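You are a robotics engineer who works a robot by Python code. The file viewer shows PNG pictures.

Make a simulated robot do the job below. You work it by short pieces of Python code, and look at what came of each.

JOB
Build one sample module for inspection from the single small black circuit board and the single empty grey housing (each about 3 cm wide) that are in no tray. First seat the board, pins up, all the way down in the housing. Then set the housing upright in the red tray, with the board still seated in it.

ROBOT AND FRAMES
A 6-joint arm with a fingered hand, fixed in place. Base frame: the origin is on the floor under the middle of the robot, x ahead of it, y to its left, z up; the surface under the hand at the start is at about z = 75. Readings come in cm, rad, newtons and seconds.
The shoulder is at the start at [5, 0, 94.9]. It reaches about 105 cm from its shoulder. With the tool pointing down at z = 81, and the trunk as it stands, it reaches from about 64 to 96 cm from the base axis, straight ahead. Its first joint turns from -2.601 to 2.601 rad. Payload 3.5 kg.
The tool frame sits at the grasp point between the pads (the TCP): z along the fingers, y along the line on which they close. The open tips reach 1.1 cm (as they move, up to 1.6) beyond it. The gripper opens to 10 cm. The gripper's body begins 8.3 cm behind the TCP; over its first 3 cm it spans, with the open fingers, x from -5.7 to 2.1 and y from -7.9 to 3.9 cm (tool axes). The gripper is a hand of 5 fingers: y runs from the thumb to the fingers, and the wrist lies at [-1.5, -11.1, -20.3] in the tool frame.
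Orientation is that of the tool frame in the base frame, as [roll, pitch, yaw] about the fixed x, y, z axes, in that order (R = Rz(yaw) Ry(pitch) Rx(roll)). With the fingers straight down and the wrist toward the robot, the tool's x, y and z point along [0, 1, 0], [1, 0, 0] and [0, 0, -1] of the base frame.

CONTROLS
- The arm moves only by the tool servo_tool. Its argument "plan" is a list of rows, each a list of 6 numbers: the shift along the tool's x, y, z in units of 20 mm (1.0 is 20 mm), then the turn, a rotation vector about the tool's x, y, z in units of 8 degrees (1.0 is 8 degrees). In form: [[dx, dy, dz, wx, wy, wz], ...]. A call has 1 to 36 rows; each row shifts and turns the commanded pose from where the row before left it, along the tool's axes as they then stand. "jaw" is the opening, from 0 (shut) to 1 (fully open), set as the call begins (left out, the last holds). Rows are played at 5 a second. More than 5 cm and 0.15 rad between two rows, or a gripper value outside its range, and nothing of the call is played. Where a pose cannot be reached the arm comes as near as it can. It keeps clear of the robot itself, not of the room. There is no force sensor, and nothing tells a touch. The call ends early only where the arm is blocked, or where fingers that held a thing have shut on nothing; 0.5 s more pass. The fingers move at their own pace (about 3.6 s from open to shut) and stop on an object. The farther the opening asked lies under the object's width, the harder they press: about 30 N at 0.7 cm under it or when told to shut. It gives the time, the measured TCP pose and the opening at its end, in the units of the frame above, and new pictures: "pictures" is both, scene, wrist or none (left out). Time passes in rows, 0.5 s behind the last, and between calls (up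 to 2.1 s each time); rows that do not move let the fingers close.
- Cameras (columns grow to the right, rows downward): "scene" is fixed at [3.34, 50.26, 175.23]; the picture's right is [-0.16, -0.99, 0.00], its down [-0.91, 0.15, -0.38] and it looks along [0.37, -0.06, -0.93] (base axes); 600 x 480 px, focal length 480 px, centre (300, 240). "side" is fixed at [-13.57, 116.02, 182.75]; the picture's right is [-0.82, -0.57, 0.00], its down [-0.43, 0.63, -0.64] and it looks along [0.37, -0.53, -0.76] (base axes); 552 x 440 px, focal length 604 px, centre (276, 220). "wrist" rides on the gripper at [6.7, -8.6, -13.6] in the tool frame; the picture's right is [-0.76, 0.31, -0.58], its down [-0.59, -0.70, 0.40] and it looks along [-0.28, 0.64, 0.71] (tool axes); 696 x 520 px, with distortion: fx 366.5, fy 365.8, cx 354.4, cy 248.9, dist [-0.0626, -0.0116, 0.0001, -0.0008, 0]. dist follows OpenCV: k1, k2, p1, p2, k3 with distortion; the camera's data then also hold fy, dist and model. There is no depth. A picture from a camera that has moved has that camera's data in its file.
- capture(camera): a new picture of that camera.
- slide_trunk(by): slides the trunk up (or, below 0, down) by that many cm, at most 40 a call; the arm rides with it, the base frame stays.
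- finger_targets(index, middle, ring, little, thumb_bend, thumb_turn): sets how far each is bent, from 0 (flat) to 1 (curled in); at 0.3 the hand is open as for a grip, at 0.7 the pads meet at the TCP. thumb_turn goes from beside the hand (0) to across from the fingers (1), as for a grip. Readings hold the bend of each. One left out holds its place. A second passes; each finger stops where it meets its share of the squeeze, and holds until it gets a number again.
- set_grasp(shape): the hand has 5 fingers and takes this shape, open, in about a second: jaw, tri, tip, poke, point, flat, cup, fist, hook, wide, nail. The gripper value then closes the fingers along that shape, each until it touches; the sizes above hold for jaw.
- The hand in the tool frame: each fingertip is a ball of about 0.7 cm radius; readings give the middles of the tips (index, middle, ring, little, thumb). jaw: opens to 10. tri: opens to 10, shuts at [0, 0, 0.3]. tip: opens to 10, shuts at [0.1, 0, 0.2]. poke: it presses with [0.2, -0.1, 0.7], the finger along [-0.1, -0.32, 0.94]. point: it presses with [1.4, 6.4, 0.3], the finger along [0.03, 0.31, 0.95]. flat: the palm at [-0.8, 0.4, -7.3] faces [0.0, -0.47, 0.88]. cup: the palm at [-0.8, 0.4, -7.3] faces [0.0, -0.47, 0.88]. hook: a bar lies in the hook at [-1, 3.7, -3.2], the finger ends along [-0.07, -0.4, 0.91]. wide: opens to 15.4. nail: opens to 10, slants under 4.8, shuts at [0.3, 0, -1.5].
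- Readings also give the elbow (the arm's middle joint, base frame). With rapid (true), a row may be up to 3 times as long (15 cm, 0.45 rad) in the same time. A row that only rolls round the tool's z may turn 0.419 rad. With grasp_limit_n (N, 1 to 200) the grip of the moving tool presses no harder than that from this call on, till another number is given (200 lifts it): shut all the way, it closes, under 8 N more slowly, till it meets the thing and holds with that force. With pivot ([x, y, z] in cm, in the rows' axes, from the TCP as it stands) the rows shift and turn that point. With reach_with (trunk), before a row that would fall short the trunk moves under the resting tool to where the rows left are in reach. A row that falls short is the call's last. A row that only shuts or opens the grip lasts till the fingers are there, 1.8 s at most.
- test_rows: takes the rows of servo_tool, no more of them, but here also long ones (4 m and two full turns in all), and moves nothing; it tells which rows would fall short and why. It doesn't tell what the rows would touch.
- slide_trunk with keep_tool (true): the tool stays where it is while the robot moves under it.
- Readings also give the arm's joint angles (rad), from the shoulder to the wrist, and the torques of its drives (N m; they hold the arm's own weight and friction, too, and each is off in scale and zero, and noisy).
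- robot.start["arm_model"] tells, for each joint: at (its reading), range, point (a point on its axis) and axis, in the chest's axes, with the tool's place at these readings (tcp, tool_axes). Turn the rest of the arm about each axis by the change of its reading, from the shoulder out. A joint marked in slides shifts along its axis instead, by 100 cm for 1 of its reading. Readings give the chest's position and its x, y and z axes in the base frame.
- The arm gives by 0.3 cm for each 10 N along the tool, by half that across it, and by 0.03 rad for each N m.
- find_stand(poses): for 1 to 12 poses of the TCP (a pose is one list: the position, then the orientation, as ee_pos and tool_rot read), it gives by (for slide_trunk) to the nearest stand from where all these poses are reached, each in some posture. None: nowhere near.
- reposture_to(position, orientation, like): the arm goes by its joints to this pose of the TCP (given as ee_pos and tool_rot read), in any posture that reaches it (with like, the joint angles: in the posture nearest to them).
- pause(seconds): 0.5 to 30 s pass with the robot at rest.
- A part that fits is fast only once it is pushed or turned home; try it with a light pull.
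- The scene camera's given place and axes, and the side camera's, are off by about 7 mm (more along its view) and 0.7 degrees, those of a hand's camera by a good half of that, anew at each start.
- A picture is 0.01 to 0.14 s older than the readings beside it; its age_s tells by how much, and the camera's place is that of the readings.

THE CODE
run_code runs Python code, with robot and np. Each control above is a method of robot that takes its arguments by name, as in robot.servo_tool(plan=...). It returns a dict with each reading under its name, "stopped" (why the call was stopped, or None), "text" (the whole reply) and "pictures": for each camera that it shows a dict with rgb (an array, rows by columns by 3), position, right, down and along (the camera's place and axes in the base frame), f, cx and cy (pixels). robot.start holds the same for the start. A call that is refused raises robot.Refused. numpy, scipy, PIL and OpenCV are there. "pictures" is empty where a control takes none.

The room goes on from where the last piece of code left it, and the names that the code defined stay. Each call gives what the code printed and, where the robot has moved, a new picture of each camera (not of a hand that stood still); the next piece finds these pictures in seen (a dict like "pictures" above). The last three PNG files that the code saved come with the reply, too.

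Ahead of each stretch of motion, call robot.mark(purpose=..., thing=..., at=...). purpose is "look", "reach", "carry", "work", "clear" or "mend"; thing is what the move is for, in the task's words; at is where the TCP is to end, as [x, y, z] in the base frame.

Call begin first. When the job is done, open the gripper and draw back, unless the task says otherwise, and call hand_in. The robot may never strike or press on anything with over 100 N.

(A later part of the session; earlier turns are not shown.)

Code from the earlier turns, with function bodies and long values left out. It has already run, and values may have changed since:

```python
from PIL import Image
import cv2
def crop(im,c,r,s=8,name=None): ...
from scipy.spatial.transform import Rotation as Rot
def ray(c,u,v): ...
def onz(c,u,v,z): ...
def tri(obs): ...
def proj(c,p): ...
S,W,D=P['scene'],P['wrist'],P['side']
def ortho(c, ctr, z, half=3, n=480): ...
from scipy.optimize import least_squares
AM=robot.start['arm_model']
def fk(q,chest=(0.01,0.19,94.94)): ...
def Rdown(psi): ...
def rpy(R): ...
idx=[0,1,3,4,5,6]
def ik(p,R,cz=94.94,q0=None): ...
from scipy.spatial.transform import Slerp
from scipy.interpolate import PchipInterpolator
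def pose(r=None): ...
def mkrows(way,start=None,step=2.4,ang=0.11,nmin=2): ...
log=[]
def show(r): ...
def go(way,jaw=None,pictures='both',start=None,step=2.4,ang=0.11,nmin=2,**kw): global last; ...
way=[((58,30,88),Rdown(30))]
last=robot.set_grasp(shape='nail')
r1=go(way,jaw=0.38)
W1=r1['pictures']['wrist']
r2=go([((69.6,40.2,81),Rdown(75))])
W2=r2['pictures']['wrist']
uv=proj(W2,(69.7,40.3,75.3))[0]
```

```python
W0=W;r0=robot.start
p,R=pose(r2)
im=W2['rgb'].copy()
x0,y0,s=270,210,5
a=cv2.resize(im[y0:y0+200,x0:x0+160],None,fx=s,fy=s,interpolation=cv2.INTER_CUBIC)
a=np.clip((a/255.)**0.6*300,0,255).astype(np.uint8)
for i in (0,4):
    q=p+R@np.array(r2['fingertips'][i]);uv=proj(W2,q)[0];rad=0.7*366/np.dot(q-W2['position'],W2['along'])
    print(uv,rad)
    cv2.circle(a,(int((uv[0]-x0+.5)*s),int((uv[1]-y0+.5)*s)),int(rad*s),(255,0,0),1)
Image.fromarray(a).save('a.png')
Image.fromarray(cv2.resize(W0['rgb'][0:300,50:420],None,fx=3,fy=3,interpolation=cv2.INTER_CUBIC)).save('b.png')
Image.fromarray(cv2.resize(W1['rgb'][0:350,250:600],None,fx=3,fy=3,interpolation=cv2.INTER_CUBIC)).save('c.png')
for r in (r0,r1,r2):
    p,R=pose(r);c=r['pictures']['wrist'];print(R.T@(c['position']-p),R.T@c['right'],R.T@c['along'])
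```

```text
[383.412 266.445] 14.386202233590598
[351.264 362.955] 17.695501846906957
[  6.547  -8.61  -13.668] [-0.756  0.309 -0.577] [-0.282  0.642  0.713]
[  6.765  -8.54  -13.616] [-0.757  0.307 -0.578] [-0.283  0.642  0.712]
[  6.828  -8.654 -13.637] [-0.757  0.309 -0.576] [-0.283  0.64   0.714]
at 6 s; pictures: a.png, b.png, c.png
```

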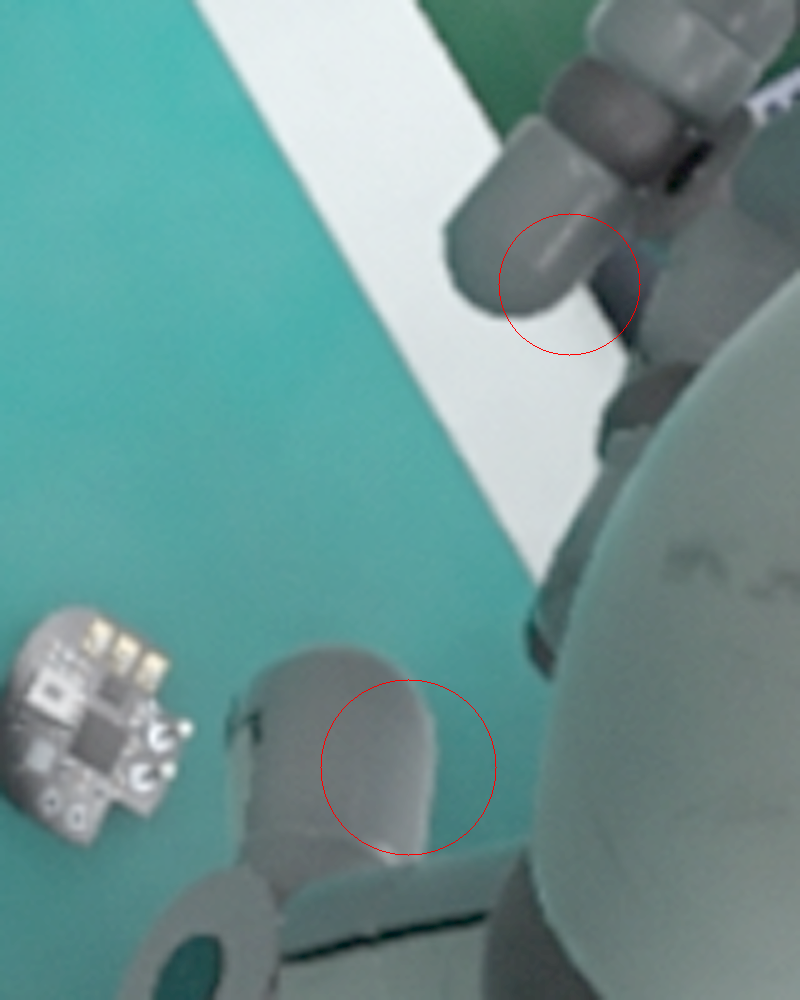

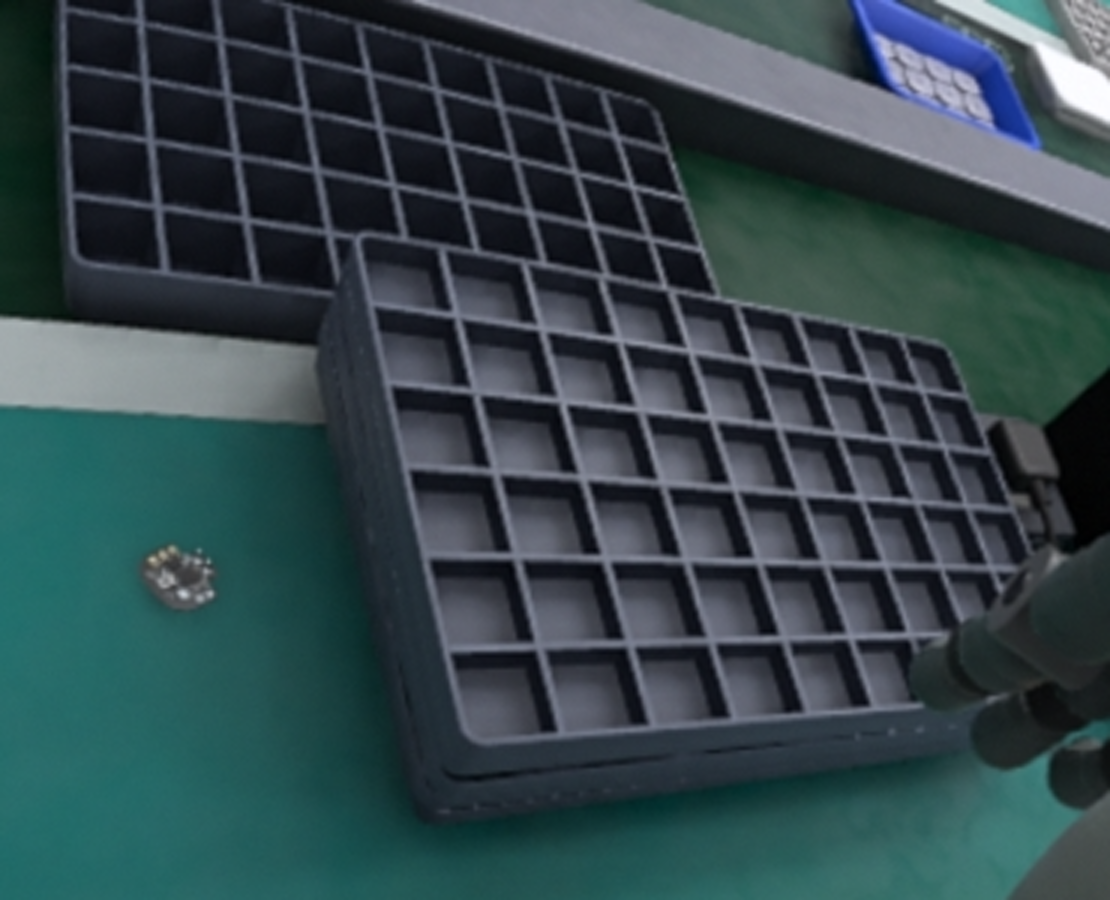

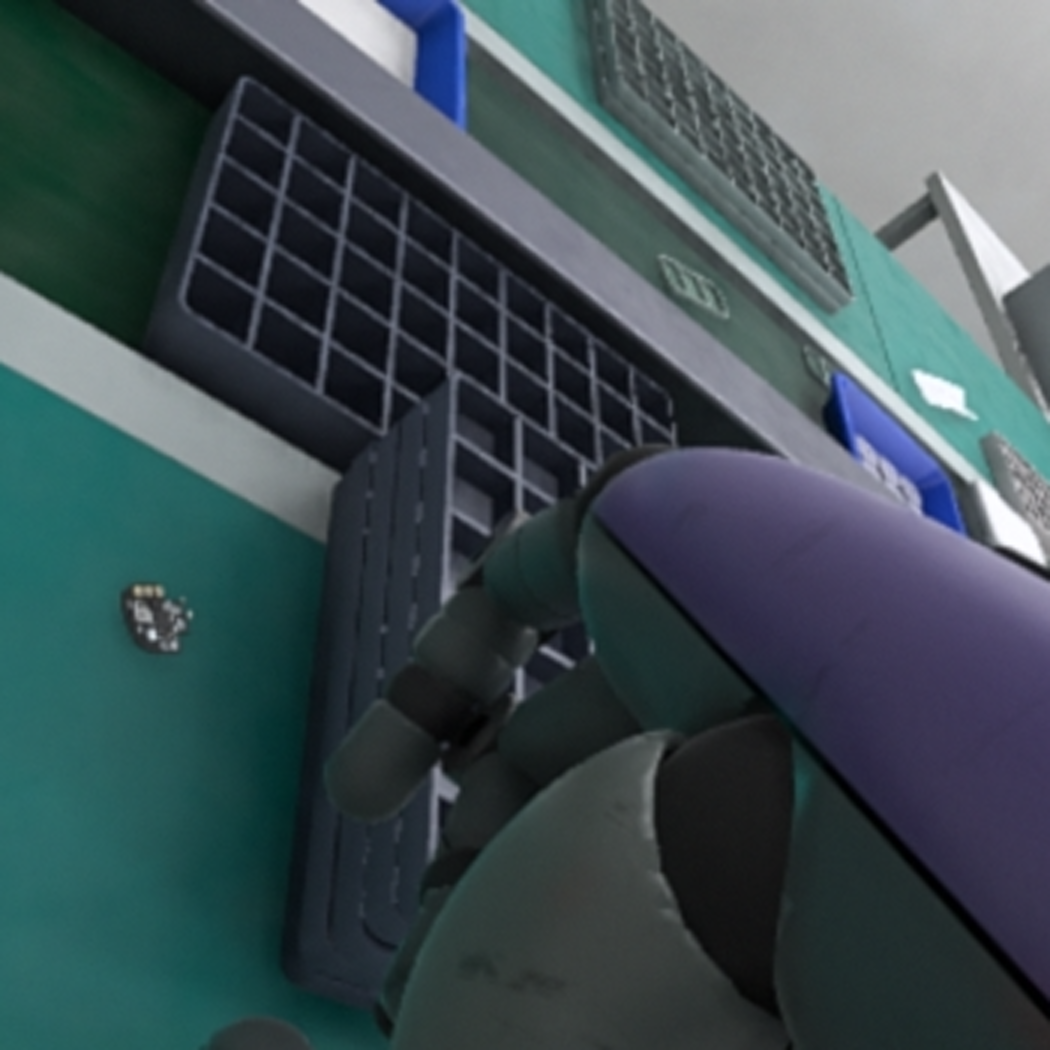

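```python
def cp(c,r,s,X,Y): return (c[0]-r+(X+.5)/s-.5,c[1]-r+(Y+.5)/s-.5)
def op(cam,ctr,z,half,n,X,Y):
    return tuple(proj(cam,(ctr[0]-((Y+.5)/n*2*half-half),ctr[1]-((X+.5)/n*2*half-half),z))[0])
obs=[] # (view, name, u, v)
for n_,xy in dict(bp1=(220,170),bp2=(197,184),bp3=(170,200),chip=(265,240),box=(203,250),sm=(249,289),pin1=(291,173),pin2=(316,199),ring1=(319,288),ring2=(293,299)).items(): obs.append((0,n_,*cp((110,192),30,8,*xy)))
for n_,xy in dict(hp3=(760,129),hp2=(791,152),hp1=(820,177),boss1=(835,219),boss2=(699,364),h1=(734,228),h2=(693,269)).items(): obs.append((0,n_,*cp((26,399),30,8,xy[0]-480,xy[1])))
for n_,xy in dict(hp3=(624,309),hp2=(645,369),hp1=(666,427),boss1=(659,512),boss2=(338,646),h1=(500,446),h2=(406,484)).items(): obs.append((1,n_,*cp((114,387),45,10,*xy)))
for n_,xy in dict(bp1=(160,197),bp2=(153,228),bp3=(146,262),sm=(268,292),box=(205,283),pin1=(203,140),pin2=(247,145)).items(): obs.append((1,n_,*op(W1,(69.77,40.27),75.3,3,480,*xy)))
for n_,xy in dict(bp1=(487,460),bp2=(432,424),bp3=(378,390),chip=(377,604),box=(288,505),sm=(261,632),pin1=(550,576),pin2=(516,660),ring1=(335,757),ring2=(284,724)).items(): obs.append((2,n_,*cp((297,343),45,10,*xy)))
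g0=[(157,206),(151,142),(146,81),(142,22),(246,219),(236,156),(227,96),(219,38),(327,231),(315,169),(304,110),(297,52)]
g1=[(261,292),(271,243),(281,196),(290,154),(328,336),(335,285),(341,238),(348,194),(391,378),(395,326),(399,278),(403,233)]
for i,(a,b) in enumerate(zip(g0,g1)):
    obs.append((0,f'g{i}',50+(a[0]+.5)/3-.5,(a[1]+.5)/3-.5));obs.append((1,f'g{i}',250+(b[0]+.5)/3-.5,(b[1]+.5)/3-.5))
tips=[([0.22,2.58,-1.39],(371.9,259.5)),([0.15,-2.62,-1.42],(336.9,357.9)),([0.6,5.54,0.03],(363.5,225.2)),([-1.02,5.72,0.39],(383.8,245.2)),([-2.75,5.7,-0.02],(408.8,258.5))]
views=[r0,r1,r2]
def camR(c): return np.stack([c['right'],c['down'],c['along']],1)
Rm0=Rot.from_matrix([pose(r)[1].T@camR(r['pictures']['wrist']) for r in views]).mean().as_matrix()
pm0=np.array([6.7,-8.6,-13.63])
def mkcam(base,pos,Rc):
    c=dict(base);c.update(position=pos,right=Rc[:,0],down=Rc[:,1],along=Rc[:,2]);return c
def corr(r,m,e=np.zeros(6),src='cam'):
    c=r['pictures']['wrist']
    if src=='cam':
        R=Rot.from_matrix(camR(c)).as_matrix()@Rm0.T;p=c['position']-R@pm0
    else: p,R=pose(r)
    p=p+e[:3];R=Rot.from_rotvec(e[3:]).as_matrix()@R
    return mkcam(c,p+R@(pm0+m[:3]),R@Rot.from_rotvec(m[3:]).as_matrix()@Rm0)
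def toolcam(m,c=None): return mkcam(c or W0,pm0+m[:3],Rot.from_rotvec(m[3:]).as_matrix()@Rm0)
def BA(src,sp=0.04,sr=0.0015,stip=1.5,verbose=True):
    names=sorted({o[1] for o in obs})
    X0=np.array([tri([(views[o[0]]['pictures']['wrist'],o[2],o[3]) for o in obs if o[1]==n_])[0] for n_ in names])
    nv=len(views)
    def f(x):
        m=x[:6];E=x[6:6+6*nv].reshape(nv,6);X=x[6+6*nv:].reshape(-1,3);res=[]
        for i,r in enumerate(views):
            oo=[o for o in obs if o[0]==i]
            if oo: res+=list(((proj(corr(r,m,E[i],src),X[[names.index(o[1]) for o in oo]])-np.array([o[2:] for o in oo]))/0.35).ravel())
        res+=list(((proj(toolcam(m),[t[0] for t in tips])-np.array([t[1] for t in tips]))/stip).ravel())
        return np.r_[res,m[:3]/0.35,m[3:]/0.006,(E[:,:3]/sp).ravel(),(E[:,3:]/sr).ravel()]
    s=least_squares(f,np.r_[np.zeros(6+6*nv),X0.ravel()])
    m=s.x[:6];E=s.x[6:6+6*nv].reshape(nv,6);X=dict(zip(names,s.x[6+6*nv:].reshape(-1,3)))
    print(src,'cost',s.cost,'m',m,'sd',np.sqrt(np.diag(np.linalg.inv(s.jac.T@s.jac)))[:6]);print(E)
    print('tipres',(proj(toolcam(m),[t[0] for t in tips])-np.array([t[1] for t in tips])).ravel())
    if verbose:
        for k in names:
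            if k[0]!='g': print(k,X[k])
    print([round(X[k][2],2) for k in names if k[0]=='g'])
    return m,E,X
m,E,X=BA('cam');BA('ee');_=BA('cam',stip=100,verbose=False);_=BA('ee',stip=100,verbose=False)
for r in views:
    p,R=fk(r['joint angles'],(0,0,0));A=np.array(r['chest axes']).T;p=A@p+r['chest position'];R=A@R
    c=r['pictures']['wrist'];print(p-r['ee_pos'],R.T@(c['position']-p),Rot.from_matrix(R@pose(r)[1].T).as_rotvec())
```

```text
cam cost 23.401127118743116 m [-0.484  0.33  -0.007  0.009 -0.002  0.015] sd [0.108 0.082 0.097 0.003 0.003 0.004]
[[ 0.014  0.044 -0.004  0.002 -0.    -0.   ]
 [-0.028 -0.103 -0.018 -0.002  0.001 -0.001]
 [ 0.014  0.059  0.022  0.    -0.     0.   ]]
tipres [-0.966 -0.048 -1.012  0.416  1.322  0.497 -0.619 -2.013  0.692 -0.49 ]
boss1 [50.862 31.661 76.385]
boss2 [49.143 31.873 76.444]
box [69.302 39.633 75.491]
bp1 [70.578 40.301 75.23 ]
bp2 [70.179 40.386 75.261]
bp3 [69.835 40.511 75.17 ]
chip [69.794 39.123 75.817]
h1 [50.356 32.454 75.893]
h2 [49.843 32.516 75.953]
hp1 [51.147 32.082 76.   ]
hp2 [51.208 32.454 75.922]
hp3 [51.247 32.823 75.996]
pin1 [70.912 39.599 75.638]
pin2 [70.698 39.037 75.815]
ring1 [70.074 38.455 75.009]
ring2 [69.712 38.555 75.048]
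sm [69.384 38.966 75.244]
[np.float64(76.81), np.float64(76.54), np.float64(76.66), np.float64(76.26), np.float64(76.44), np.float64(76.09), np.float64(76.83), np.float64(76.72), np.float64(76.53), np.float64(76.45), np.float64(76.93), np.float64(76.78)]
ee cost 16.113895649275623 m [-0.61   0.306  0.179  0.002 -0.001  0.01 ] sd [0.107 0.081 0.096 0.003 0.003 0.004]
[[-0.013  0.008  0.015  0.001  0.     0.001]
 [ 0.027 -0.034 -0.016 -0.001 -0.    -0.002]
 [-0.014  0.026  0.002  0.     0.     0.   ]]
tipres [-0.806 -0.115 -1.228  0.931  1.369  0.644 -0.463 -1.609  1.036  0.066]
boss1 [51.052 31.677 76.192]
boss2 [49.331 31.881 76.233]
box [69.468 39.752 75.435]
bp1 [70.726 40.42  75.202]
bp2 [70.329 40.503 75.23 ]
bp3 [69.989 40.629 75.132]
chip [70.008 39.275 75.655]
h1 [50.546 32.472 75.669]
h2 [50.032 32.532 75.719]
hp1 [51.339 32.102 75.796]
hp2 [51.399 32.476 75.711]
hp3 [51.436 32.845 75.786]
pin1 [71.052 39.714 75.623]
pin2 [70.845 39.154 75.789]
ring1 [70.257 38.593 74.921]
ring2 [69.92  38.706 74.905]
sm [69.553 39.088 75.188]
[np.float64(76.97), np.float64(76.74), np.float64(76.84), np.float64(76.48), np.float64(76.68), np.float64(76.37), np.float64(76.96), np.float64(76.89), np.float64(76.73), np.float64(76.7), np.float64(77.04), np.float64(76.92)]
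cam cost 19.561110886215765 m [-0.777  0.193  0.031  0.005  0.002  0.017] sd [0.183 0.149 0.348 0.005 0.004 0.005]
[[ 0.024  0.036  0.002  0.001 -0.001 -0.001]
 [-0.027 -0.077 -0.016 -0.002  0.001 -0.   ]
 [ 0.003  0.042  0.014  0.    -0.     0.   ]]
tipres [-4.45  -4.585 -4.82  -4.915 -1.896 -3.226 -3.599 -5.615 -2.132 -4.165]
[np.float64(76.86), np.float64(76.6), np.float64(76.68), np.float64(76.29), np.float64(76.52), np.float64(76.18), np.float64(76.85), np.float64(76.75), np.float64(76.57), np.float64(76.52), np.float64(76.92), np.float64(76.78)]
ee cost 13.311180456139288 m [-0.701  0.433  0.007  0.004  0.002  0.007] sd [0.183 0.149 0.348 0.005 0.004 0.005]
[[-0.006  0.014  0.01   0.001 -0.     0.001]
 [ 0.014 -0.033 -0.012 -0.001  0.    -0.001]
 [-0.008  0.019  0.002  0.     0.     0.   ]]
tipres [-3.61   2.447 -5.09   3.817 -0.794  2.915 -2.494  0.585 -0.96   2.26 ]
[np.float64(76.93), np.float64(76.67), np.float64(76.74), np.float64(76.35), np.float64(76.6), np.float64(76.26), np.float64(76.91), np.float64(76.82), np.float64(76.64), np.float64(76.59), np.float64(76.98), np.float64(76.84)]
[-0.125 -0.027  0.102] [  6.635  -8.465 -13.549] [ 0.003 -0.     0.003]
[-0.025 -0.118  0.138] [  6.839  -8.455 -13.488] [-0.    -0.001 -0.001]
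[-0.135 -0.049  0.165] [  6.712  -8.578 -13.467] [-0.001 -0.     0.001]
at 6 s; pictures: none, as the robot has not moved
```

```python
obs=[o for o in obs if o[1] not in('chip','ring1','ring2')]
m,E,X=BA('ee')
C=[corr(r,m,E[i],'ee') for i,r in enumerate(views)]
def orth2(c,ctr,yaw,half=2,n=800,grid=True,gam=0.75):
    # up = heading yaw, left = +90deg
    a=np.radians(yaw);ex=np.array([np.cos(a),np.sin(a),0]);ey=np.array([-np.sin(a),np.cos(a),0])
    g=(np.arange(n)+.5)/n*2*half-half
    Pp=np.array(ctr)-g[:,None,None]*ex-g[None,:,None]*ey
    uv=proj(c,Pp.reshape(-1,3)).reshape(n,n,2).astype(np.float32)
    im=cv2.remap(c['rgb'],uv[...,0],uv[...,1],cv2.INTER_CUBIC)
    im=np.clip((im/255.)**gam*280,0,255).astype(np.uint8)
    if grid:
        for a_ in np.arange(-half,half+.01,0.5):
            for b_ in np.arange(-half,half+.01,0.5):
                cv2.drawMarker(im,(int(n/2+a_*n/2/half),int(n/2+b_*n/2/half)),(255,0,0) if abs(a_)<.01 or abs(b_)<.01 else (255,255,0),cv2.MARKER_CROSS,7,1)
    return im
Image.fromarray(orth2(C[2],(69.9,39.45,75.15),75)).save('a.png')
Image.fromarray(orth2(C[1],(50.35,32.65,76.25),-6)).save('b.png')
Image.fromarray(orth2(C[0],(50.35,32.65,76.25),-6)).save('c.png')
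print(C[0]['position'],C[1]['position'],C[2]['position'])
```

```text
ee cost 15.917509238624584 m [-0.61   0.303  0.183  0.002 -0.001  0.01 ] sd [0.107 0.081 0.097 0.003 0.003 0.004]
[[-0.013  0.009  0.014  0.001  0.     0.001]
 [ 0.026 -0.036 -0.014 -0.001 -0.    -0.002]
 [-0.013  0.027  0.001  0.     0.     0.   ]]
tipres [-0.808 -0.132 -1.218  0.91   1.357  0.638 -0.478 -1.611  1.022  0.065]
boss1 [51.058 31.676 76.174]
boss2 [49.336 31.88  76.21 ]
box [69.463 39.747 75.452]
bp1 [70.719 40.413 75.221]
bp2 [70.323 40.497 75.249]
bp3 [69.983 40.623 75.15 ]
h1 [50.553 32.471 75.649]
h2 [50.038 32.532 75.697]
hp1 [51.345 32.101 75.779]
hp2 [51.405 32.475 75.694]
hp3 [51.443 32.845 75.769]
pin1 [71.044 39.709 75.642]
pin2 [70.837 39.149 75.807]
sm [69.548 39.084 75.204]
[np.float64(77.0), np.float64(76.76), np.float64(76.87), np.float64(76.51), np.float64(76.71), np.float64(76.4), np.float64(76.98), np.float64(76.91), np.float64(76.76), np.float64(76.73), np.float64(77.06), np.float64(76.95)]
[ 49.793  27.389 114.289] [ 47.767  31.023 101.482] [61.605 33.622 94.465]
at 6 s; pictures: a.png, b.png, c.png
```

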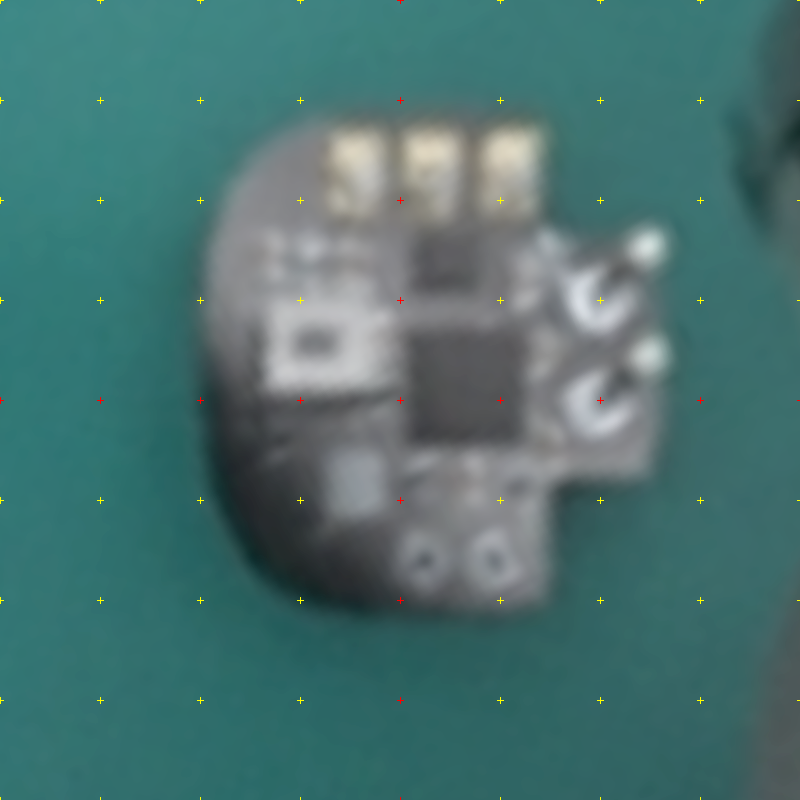

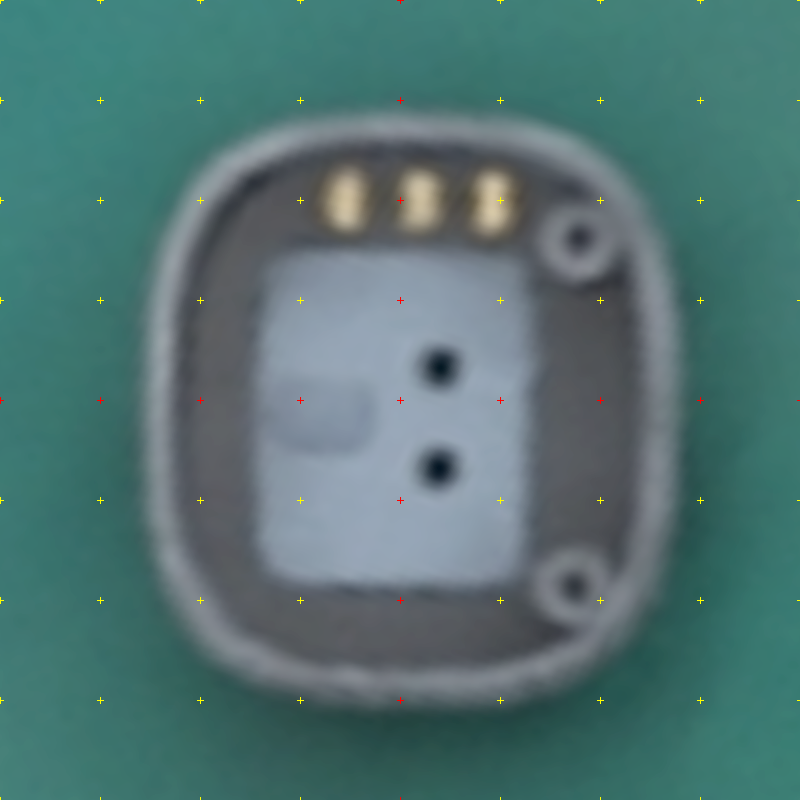

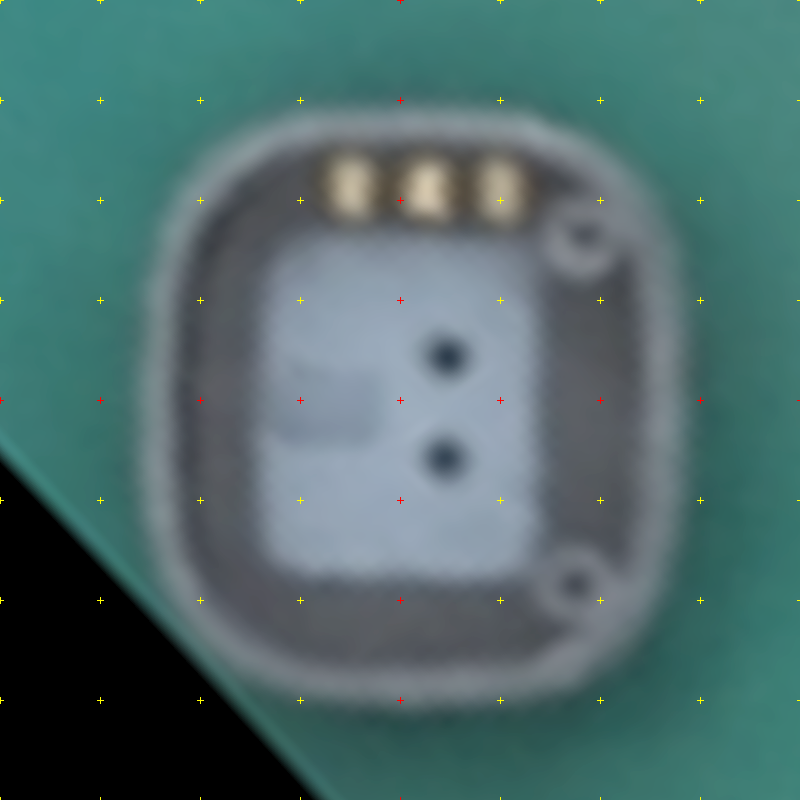

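```python
robot.mark(purpose='reach',thing='small black circuit board',at=[70.32,39.55,74.3])
last=robot.slide_trunk(by=23,keep_tool=True);show(last)
r3=go([((70.32,39.55,75.1),Rdown(75))],step=1.3)
c3=corr(r3,m,src='ee')
Image.fromarray(orth2(c3,(69.9,39.45,75.15),75)).save('a.png')
def hand(r,name='b.png',x0=290,y0=230,w=150,h=160,s=6):
    im=r['pictures']['wrist']['rgb']
    a=cv2.resize(im[y0:y0+h,x0:x0+w],None,fx=s,fy=s,interpolation=cv2.INTER_CUBIC)
    a=np.clip((a/255.)**0.65*300,0,255).astype(np.uint8)
    if name: Image.fromarray(a).save(name)
    return a
hand(r3)
```

```text
stopped None
t 10.1
ee_pos [69.79, 40.19, 80.92]
tool_rot [3.137, 0.003, 2.881]
finger_gap 3.78
bend [0.66, 0.91, 0.94, 0.96, 0.45, 1.0]
fingertips [[0.22, 2.58, -1.39], [-0.79, -1.17, -3.17], [-2.33, -1.64, -4.15], [-3.42, -1.61, -5.0], [0.15, -2.62, -1.42]]
joint angles [-0.428, 1.335, 0.0, 0.234, 0.6, -0.974, -1.138]
joint torques [-0.1, 21.18, -1.03, -6.84, 0.57, 0.14, 0.04]
chest position [0.07, 0.17, 117.99]
stopped None
t 11.7
ee_pos [70.29, 39.5, 75.31]
tool_rot [3.141, -0.001, 2.877]
finger_gap 3.78
bend [0.66, 0.91, 0.94, 0.96, 0.45, 1.0]
fingertips [[0.22, 2.58, -1.39], [-0.79, -1.17, -3.17], [-2.33, -1.64, -4.15], [-3.42, -1.61, -5.0], [0.15, -2.62, -1.42]]
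joint angles [-0.417, 1.26, 0.0, 0.251, 0.63, -0.92, -1.194]
joint torques [-0.49, 20.52, -1.06, -8.61, 0.53, 0.23, 0.04]
chest position [0.08, 0.17, 117.98]
at 12 s; pictures: scene, wrist, side, a.png, b.png
```

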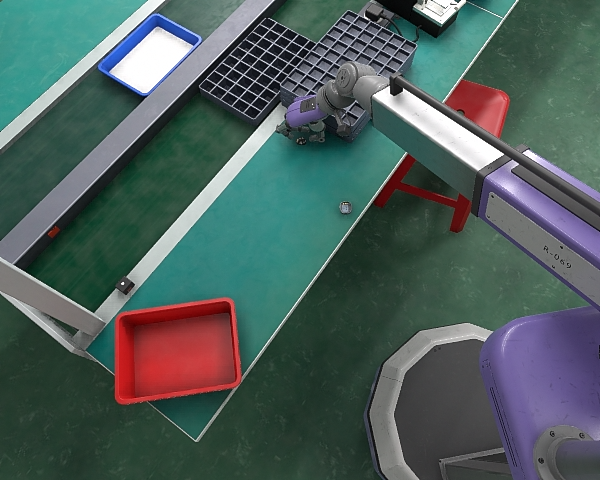

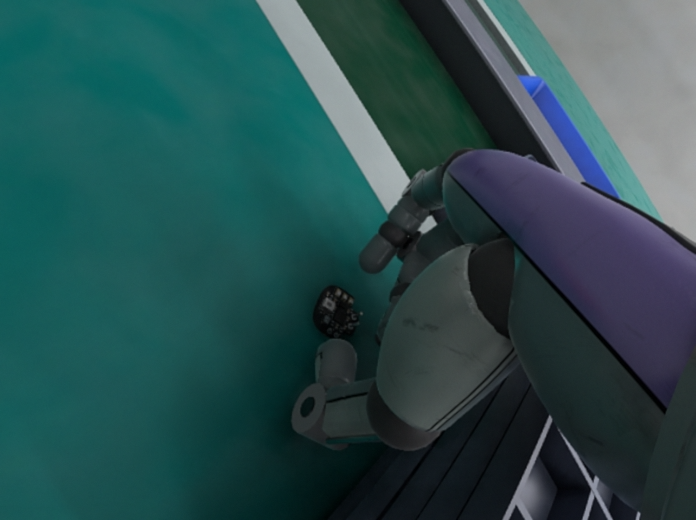

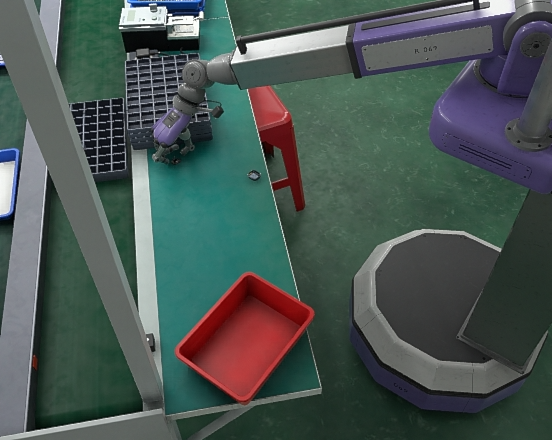

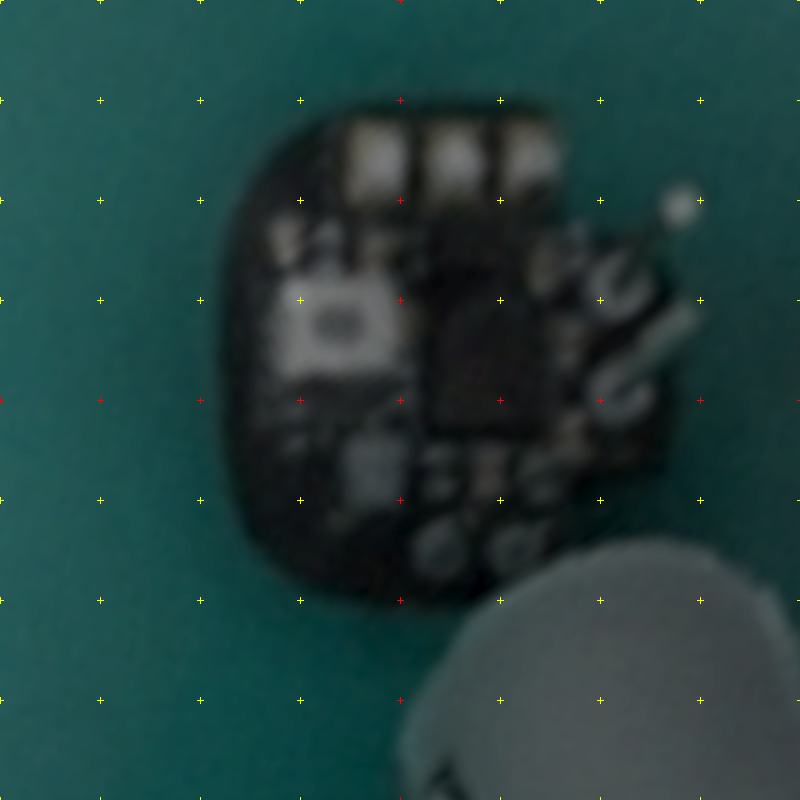

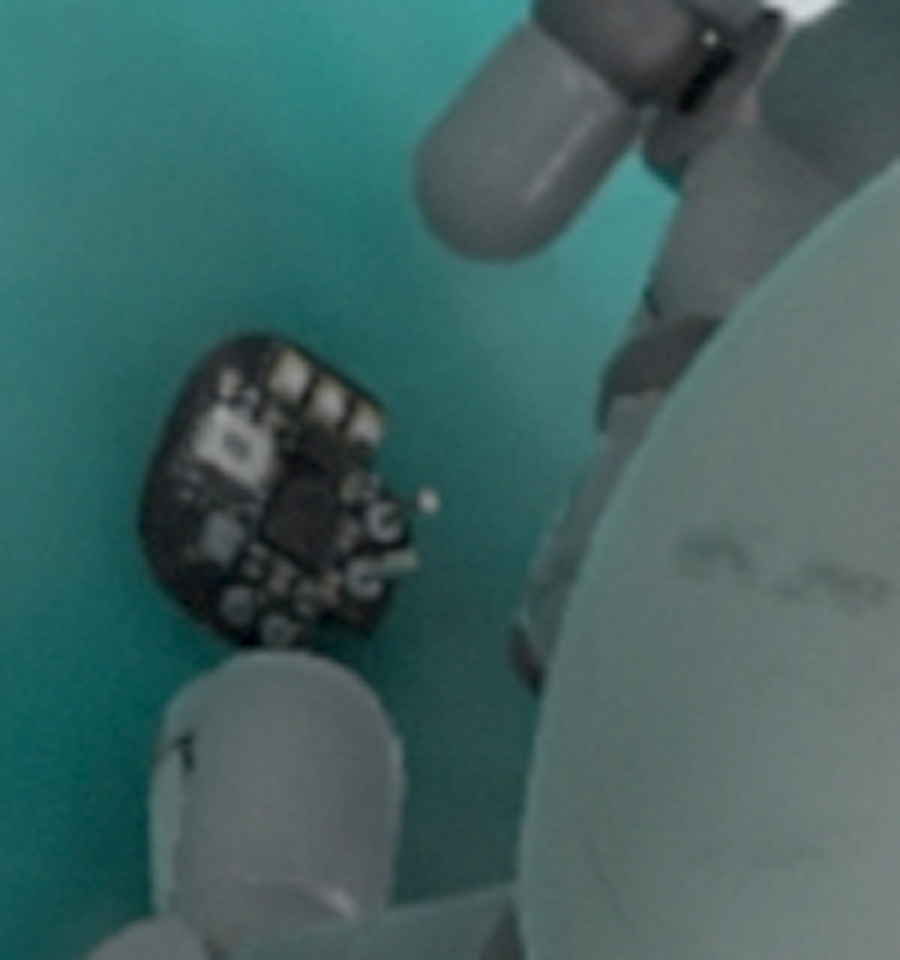

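```python
def o2p(ctr,yaw,X_,Y_,half=2,n=800):
    a=np.radians(yaw);ex=np.array([np.cos(a),np.sin(a),0]);ey=np.array([-np.sin(a),np.cos(a),0])
    return np.array(ctr)-((Y_+.5)/n*2*half-half)*ex-((X_+.5)/n*2*half-half)*ey
views.append(r3)
for n_,xy in dict(bp3=(379,160),bp2=(455,160),bp1=(531,160),box=(338,323),sm=(375,470),ring2=(441,549),ring1=(516,550),pin1=(680,205),pin2=(682,316),pb1=(618,285),pb2=(620,391)).items():
    obs.append((3,n_,*proj(c3,o2p((69.9,39.45,75.15),75,*xy))[0]))
for n_,xy in dict(ring2=(423,560),ring1=(494,560),pb1=(598,297),pb2=(599,403)).items():
    obs.append((2,n_,*proj(C[2],o2p((69.9,39.45,75.15),75,*xy))[0]))
m,E,X=BA('ee')
C=[corr(r,m,E[i],'ee') for i,r in enumerate(views)]
# table height from the mat / white strip edge and front edge
def edgepts(im,p0,p1,n=40,w=6):
    g=cv2.GaussianBlur(im[...,0].astype(np.float32),(0,0),0.8)
    p0=np.array(p0,float);p1=np.array(p1,float);d=(p1-p0)/np.linalg.norm(p1-p0);nn=np.array([-d[1],d[0]]);out=[]
    for t in np.linspace(0,1,n):
        ss=np.arange(-w,w,0.1);q=p0+(p1-p0)*t+ss[:,None]*nn
        from scipy.ndimage import map_coordinates
        v=map_coordinates(g,[q[:,1],q[:,0]],order=3);k=np.argmax(np.abs(np.gradient(v)));out.append(q[k])
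    return np.array(out)
Ls=[((5,133),(150,140)),((30,6),(350,178)),((195,13),(350,290)),((262,12),(395,205))]
for z in (74.6,74.8,75,75.2,75.4):
    o=[]
    for c,L in zip(C,Ls):
        q=np.array([onz(c,*u,z) for u in edgepts(c['rgb'],*L,n=15)])
        a=(q[:,0]-q[:,1])/2**.5;b=(q[:,0]+q[:,1])/2**.5
        k=np.polyfit(a-15,b,1);o.append(k)
    print(z,np.array(o).ravel())
```

```text
ee cost 20.980228106909262 m [-0.584  0.268  0.199  0.    -0.002  0.01 ] sd [0.105 0.073 0.096 0.003 0.003 0.004]
[[-0.015  0.016  0.017  0.001  0.     0.001]
 [ 0.035 -0.041 -0.013 -0.001 -0.    -0.002]
 [ 0.018  0.022  0.008  0.    -0.    -0.   ]
 [-0.038  0.003 -0.012  0.     0.     0.   ]]
tipres [-0.741 -0.098 -0.937  0.771  1.322  0.752 -0.565 -1.502  0.891  0.166]
boss1 [51.094 31.674 76.095]
boss2 [49.368 31.879 76.112]
box [69.49  39.741 75.462]
bp1 [70.775 40.418 75.193]
bp2 [70.383 40.5   75.223]
bp3 [70.021 40.608 75.19 ]
h1 [50.589 32.472 75.562]
h2 [50.073 32.533 75.603]
hp1 [51.382 32.099 75.702]
hp2 [51.443 32.474 75.616]
hp3 [51.48  32.845 75.691]
pb1 [70.963 39.646 75.29 ]
pb2 [70.825 39.13  75.305]
pin1 [70.984 39.659 75.831]
pin2 [70.829 39.128 75.889]
ring1 [70.13  38.512 75.289]
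ring2 [69.785 38.613 75.277]
sm [69.546 39.059 75.306]
[np.float64(77.11), np.float64(76.89), np.float64(77.01), np.float64(76.67), np.float64(76.85), np.float64(76.56), np.float64(77.1), np.float64(77.04), np.float64(76.9), np.float64(76.88), np.float64(77.18), np.float64(77.08)]
74.6 [ 0.005 84.942  0.007 85.033  0.003 85.053  0.06  85.692]
74.8 [ 0.005 84.789  0.007 84.815  0.003 84.875  0.06  85.427]
75 [ 0.005 84.636  0.007 84.597  0.003 84.696  0.06  85.163]
75.2 [ 0.005 84.483  0.007 84.379  0.003 84.517  0.06  84.898]
75.4 [ 0.005 84.329  0.007 84.16   0.003 84.338  0.06  84.634]
at 12 s; pictures: none, as the robot has not moved
```

```python
r4=go([((70.32,39.53,74.27),Rdown(75))],step=0.4)
hand(r4)
```

```text
stopped None
t 13.0
ee_pos [70.21, 39.61, 74.4]
tool_rot [3.139, 0.0, 2.877]
finger_gap 3.73
bend [0.67, 0.91, 0.94, 0.96, 0.45, 1.0]
fingertips [[0.22, 2.58, -1.39], [-0.79, -1.17, -3.17], [-2.33, -1.64, -4.15], [-3.42, -1.61, -5.0], [0.15, -2.62, -1.42]]
joint angles [-0.417, 1.25, 0.0, 0.255, 0.635, -0.909, -1.203]
joint torques [-0.37, 17.79, -1.08, -7.97, 0.39, 0.01, -0.09]
chest position [0.05, 0.15, 117.98]
at 13 s; pictures: scene, wrist, side, b.png
```

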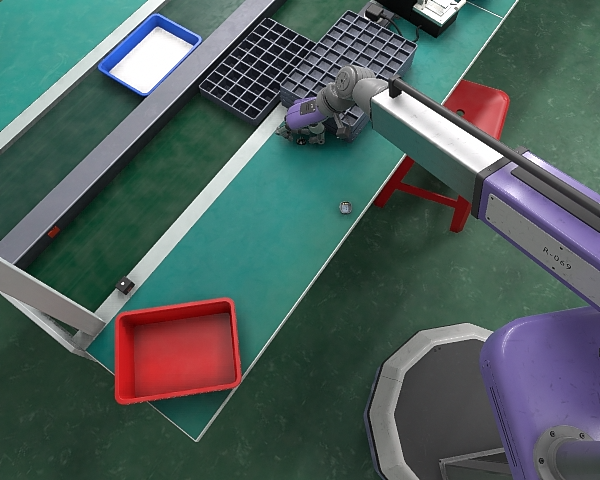

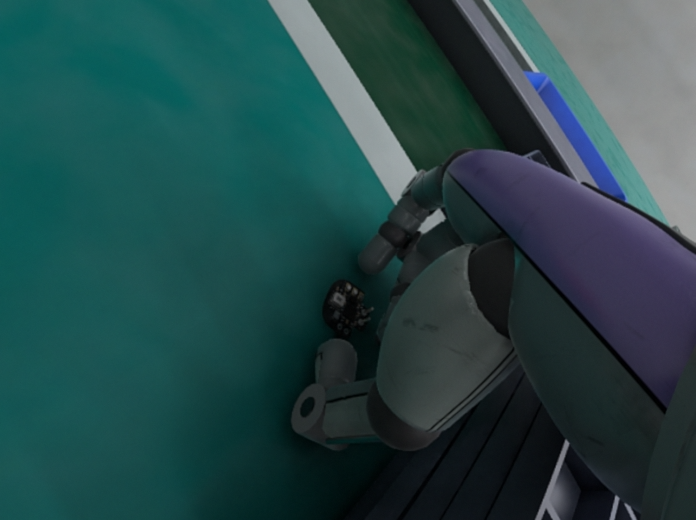

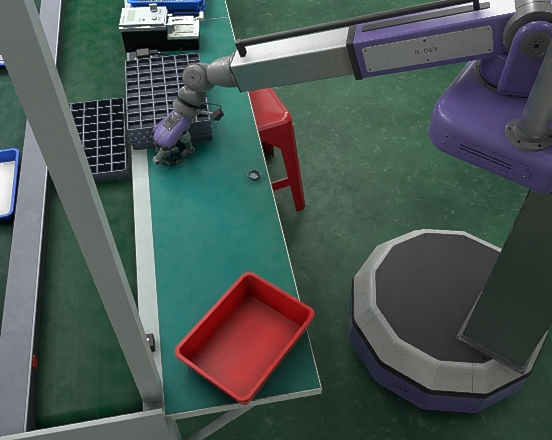

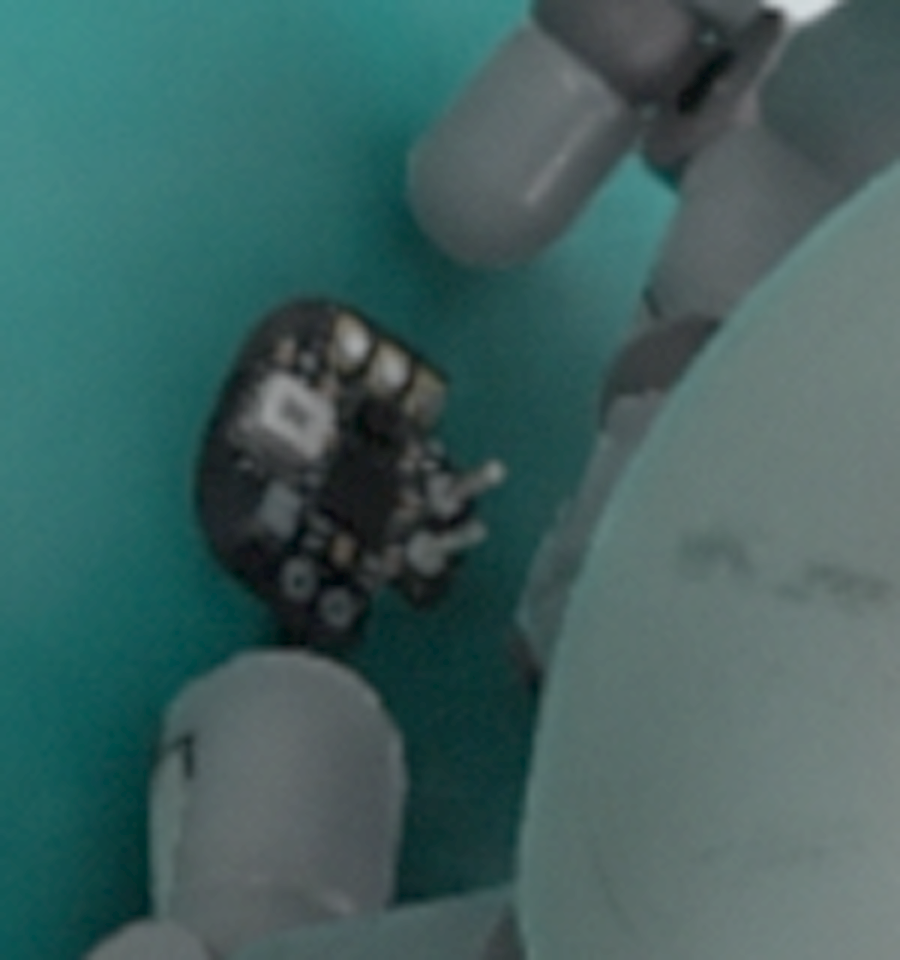

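```python
last=r5=robot.servo_tool(plan=[[0]*6],jaw=0,grasp_limit_n=5,pictures='both');show(r5)
hand(r5)
```

```text
stopped None
t 15.0
ee_pos [70.25, 39.59, 74.36]
tool_rot [3.139, -0.001, 2.877]
finger_gap 1.72
bend [0.74, 0.96, 0.98, 1.0, 0.47, 1.0]
fingertips [[0.39, 1.57, -1.51], [-0.85, -1.46, -4.03], [-2.25, -1.86, -4.68], [-3.13, -1.74, -5.58], [0.26, -1.74, -1.55]]
joint angles [-0.417, 1.248, 0.0, 0.255, 0.637, -0.911, -1.203]
joint torques [-0.16, 18.25, -1.09, -8.22, 0.3, -0.04, -0.05]
chest position [0.06, 0.15, 117.98]
at 15 s; pictures: scene, wrist, side, b.png
```

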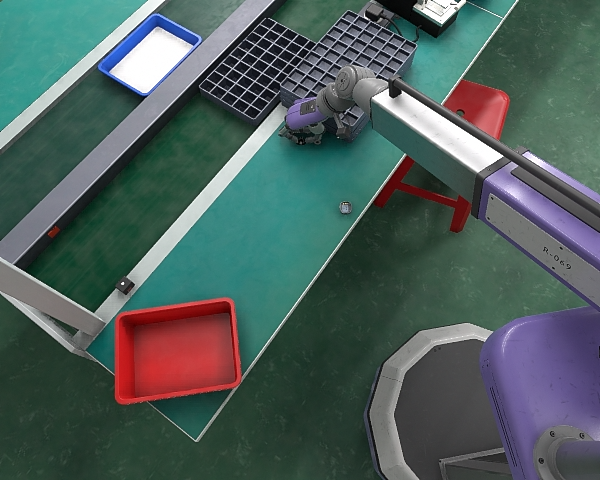

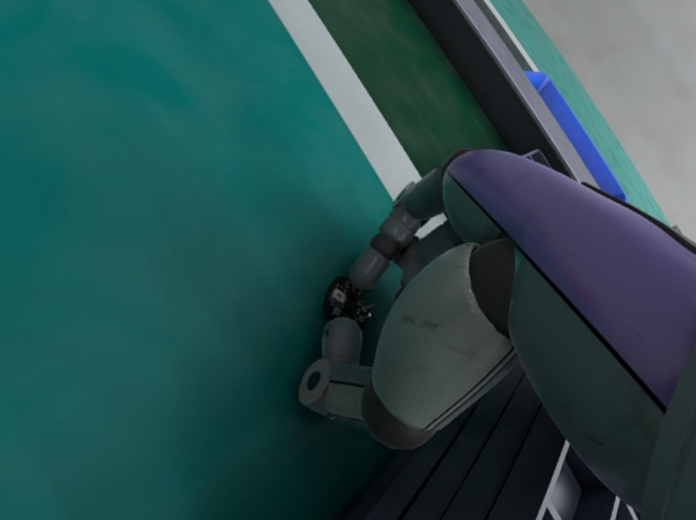

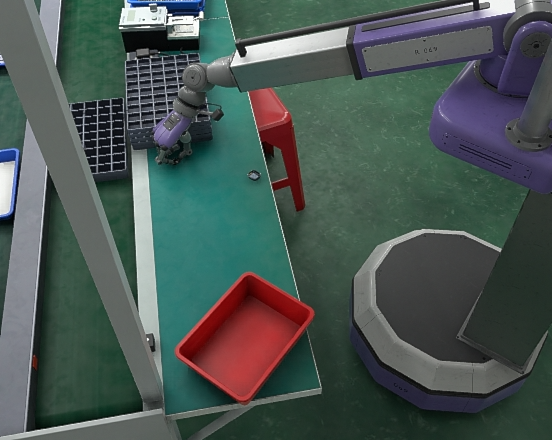

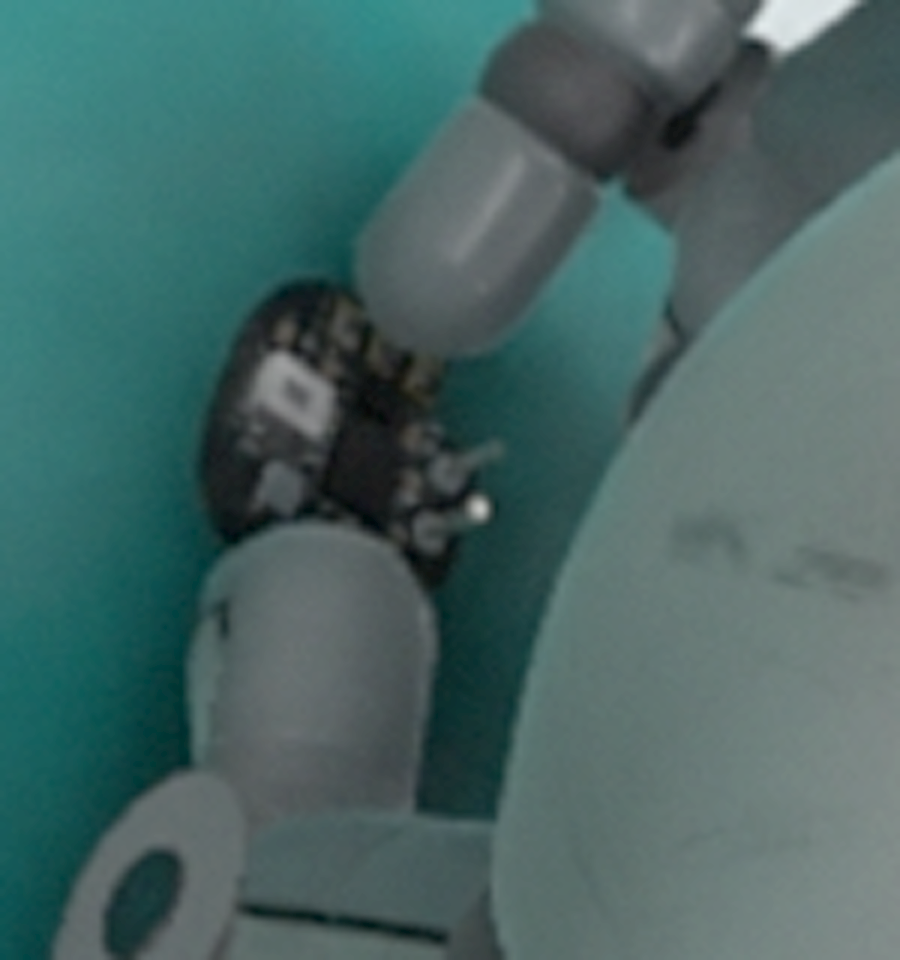

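```python
robot.mark(purpose='carry',thing='small black circuit board',at=[50.3,32.4,75.6])
last=r6=robot.servo_tool(plan=[[0,0,-0.4,0,0,0]]*4,pictures='both');show(r6)
hand(r6)
```

```text
stopped None
t 16.2
ee_pos [70.17, 39.49, 77.53]
tool_rot [3.141, 0.0, 2.877]
finger_gap 1.66
bend [0.73, 1.0, 1.0, 1.0, 0.47, 1.0]
fingertips [[0.45, 1.44, -1.37], [-0.77, -1.47, -4.59], [-2.37, -1.91, -5.3], [-3.21, -1.74, -5.98], [0.26, -1.74, -1.55]]
joint angles [-0.417, 1.29, 0.0, 0.244, 0.616, -0.944, -1.173]
joint torques [-0.34, 20.91, -1.07, -7.19, 0.58, 0.1, 0.01]
chest position [0.07, 0.17, 117.98]
at 16 s; pictures: scene, wrist, side, b.png
```

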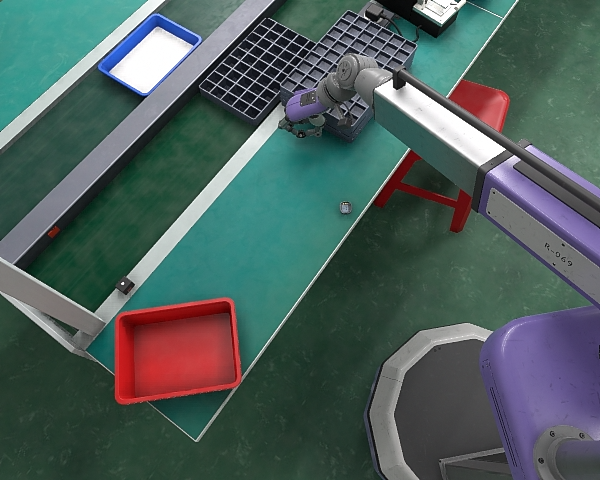

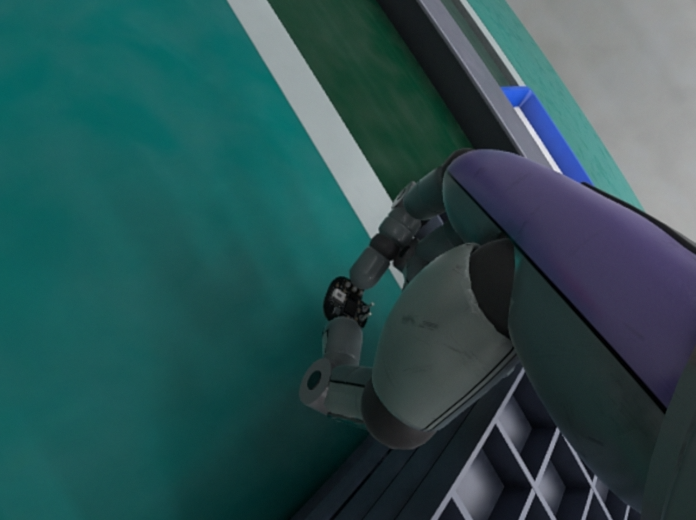

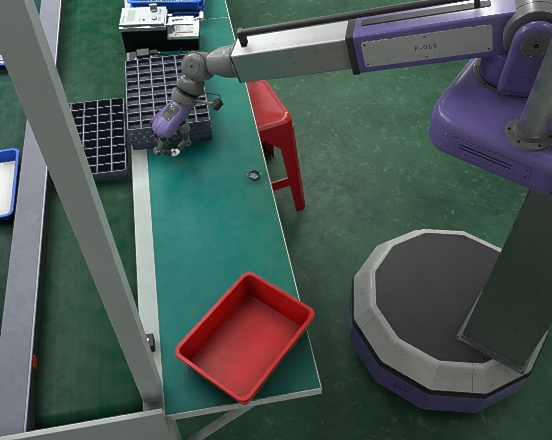

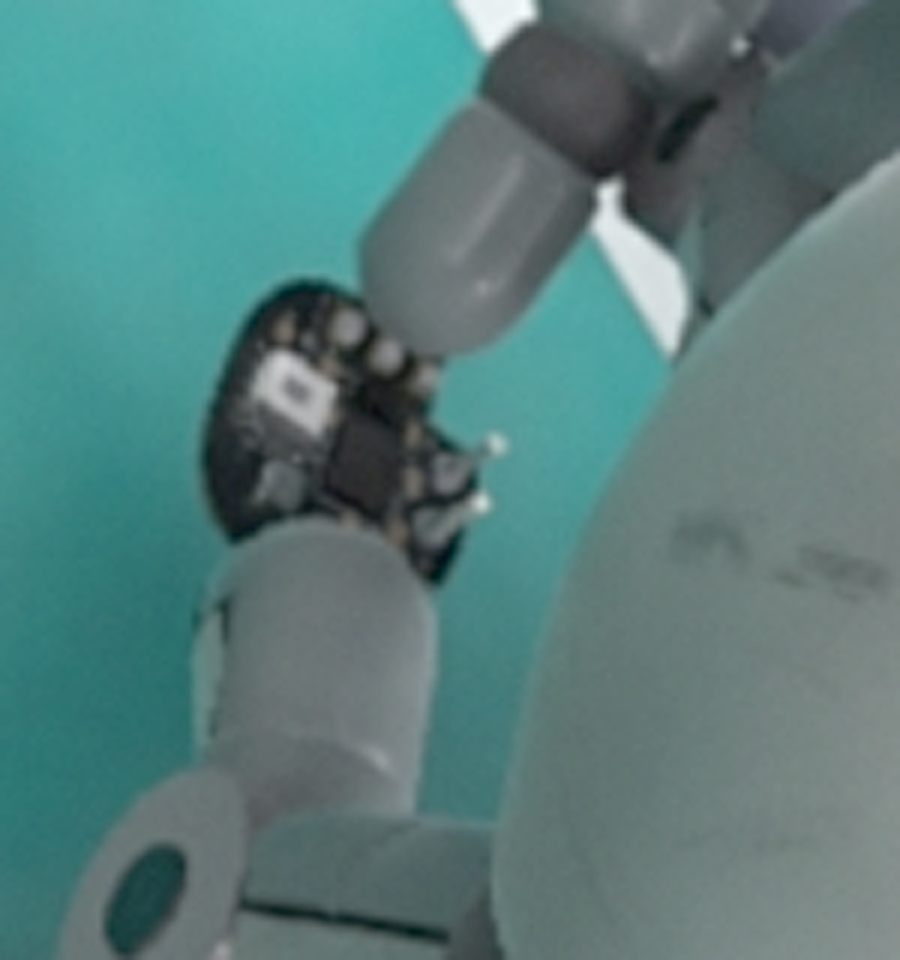

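```python
way=[((61,37,81),Rdown(36)),((50.45,32.35,81),Rdown(-6))]
print(robot.test_rows(plan=mkrows(way+[((50.45,32.35,75.3),Rdown(-6))]))['text'])
r7=go(way,step=2.0,ang=0.1)
hand(r7,x0=250,y0=250)
c7=corr(r7,m,src='ee')
Image.fromarray(orth2(c7,(50.35,32.6,76.1),-6)).save('a.png')
```

```text
every row is in reach
fingertips at the last pose, as now bent (base frame): [[52.1, 32.6, 76.6], [48.9, 31.7, 79.8], [48.4, 30.2, 80.5], [48.5, 29.3, 81.2], [48.9, 32.8, 76.7]]
stopped stopped in row 13: the held thing left the tool; the commanded pose is now the measured one
t 19.0
ee_pos [56.63, 35.29, 81.02]
tool_rot [3.136, 0.003, 1.887]
finger_gap 0.23
bend [0.77, 0.92, 0.94, 0.96, 0.48, 1.0]
fingertips [[0.43, 0.69, -1.48], [-0.76, -1.36, -3.31], [-2.42, -1.73, -4.09], [-3.24, -1.67, -4.88], [0.21, -1.2, -1.49]]
joint angles [-0.63, 1.255, 0.0, 0.059, -0.316, -0.653, 0.506]
joint torques [-0.33, 15.46, -1.09, -8.45, -0.31, 0.58, -0.05]
chest position [0.04, 0.19, 118.02]
at 19 s; pictures: scene, wrist, side, b.png, a.png
```

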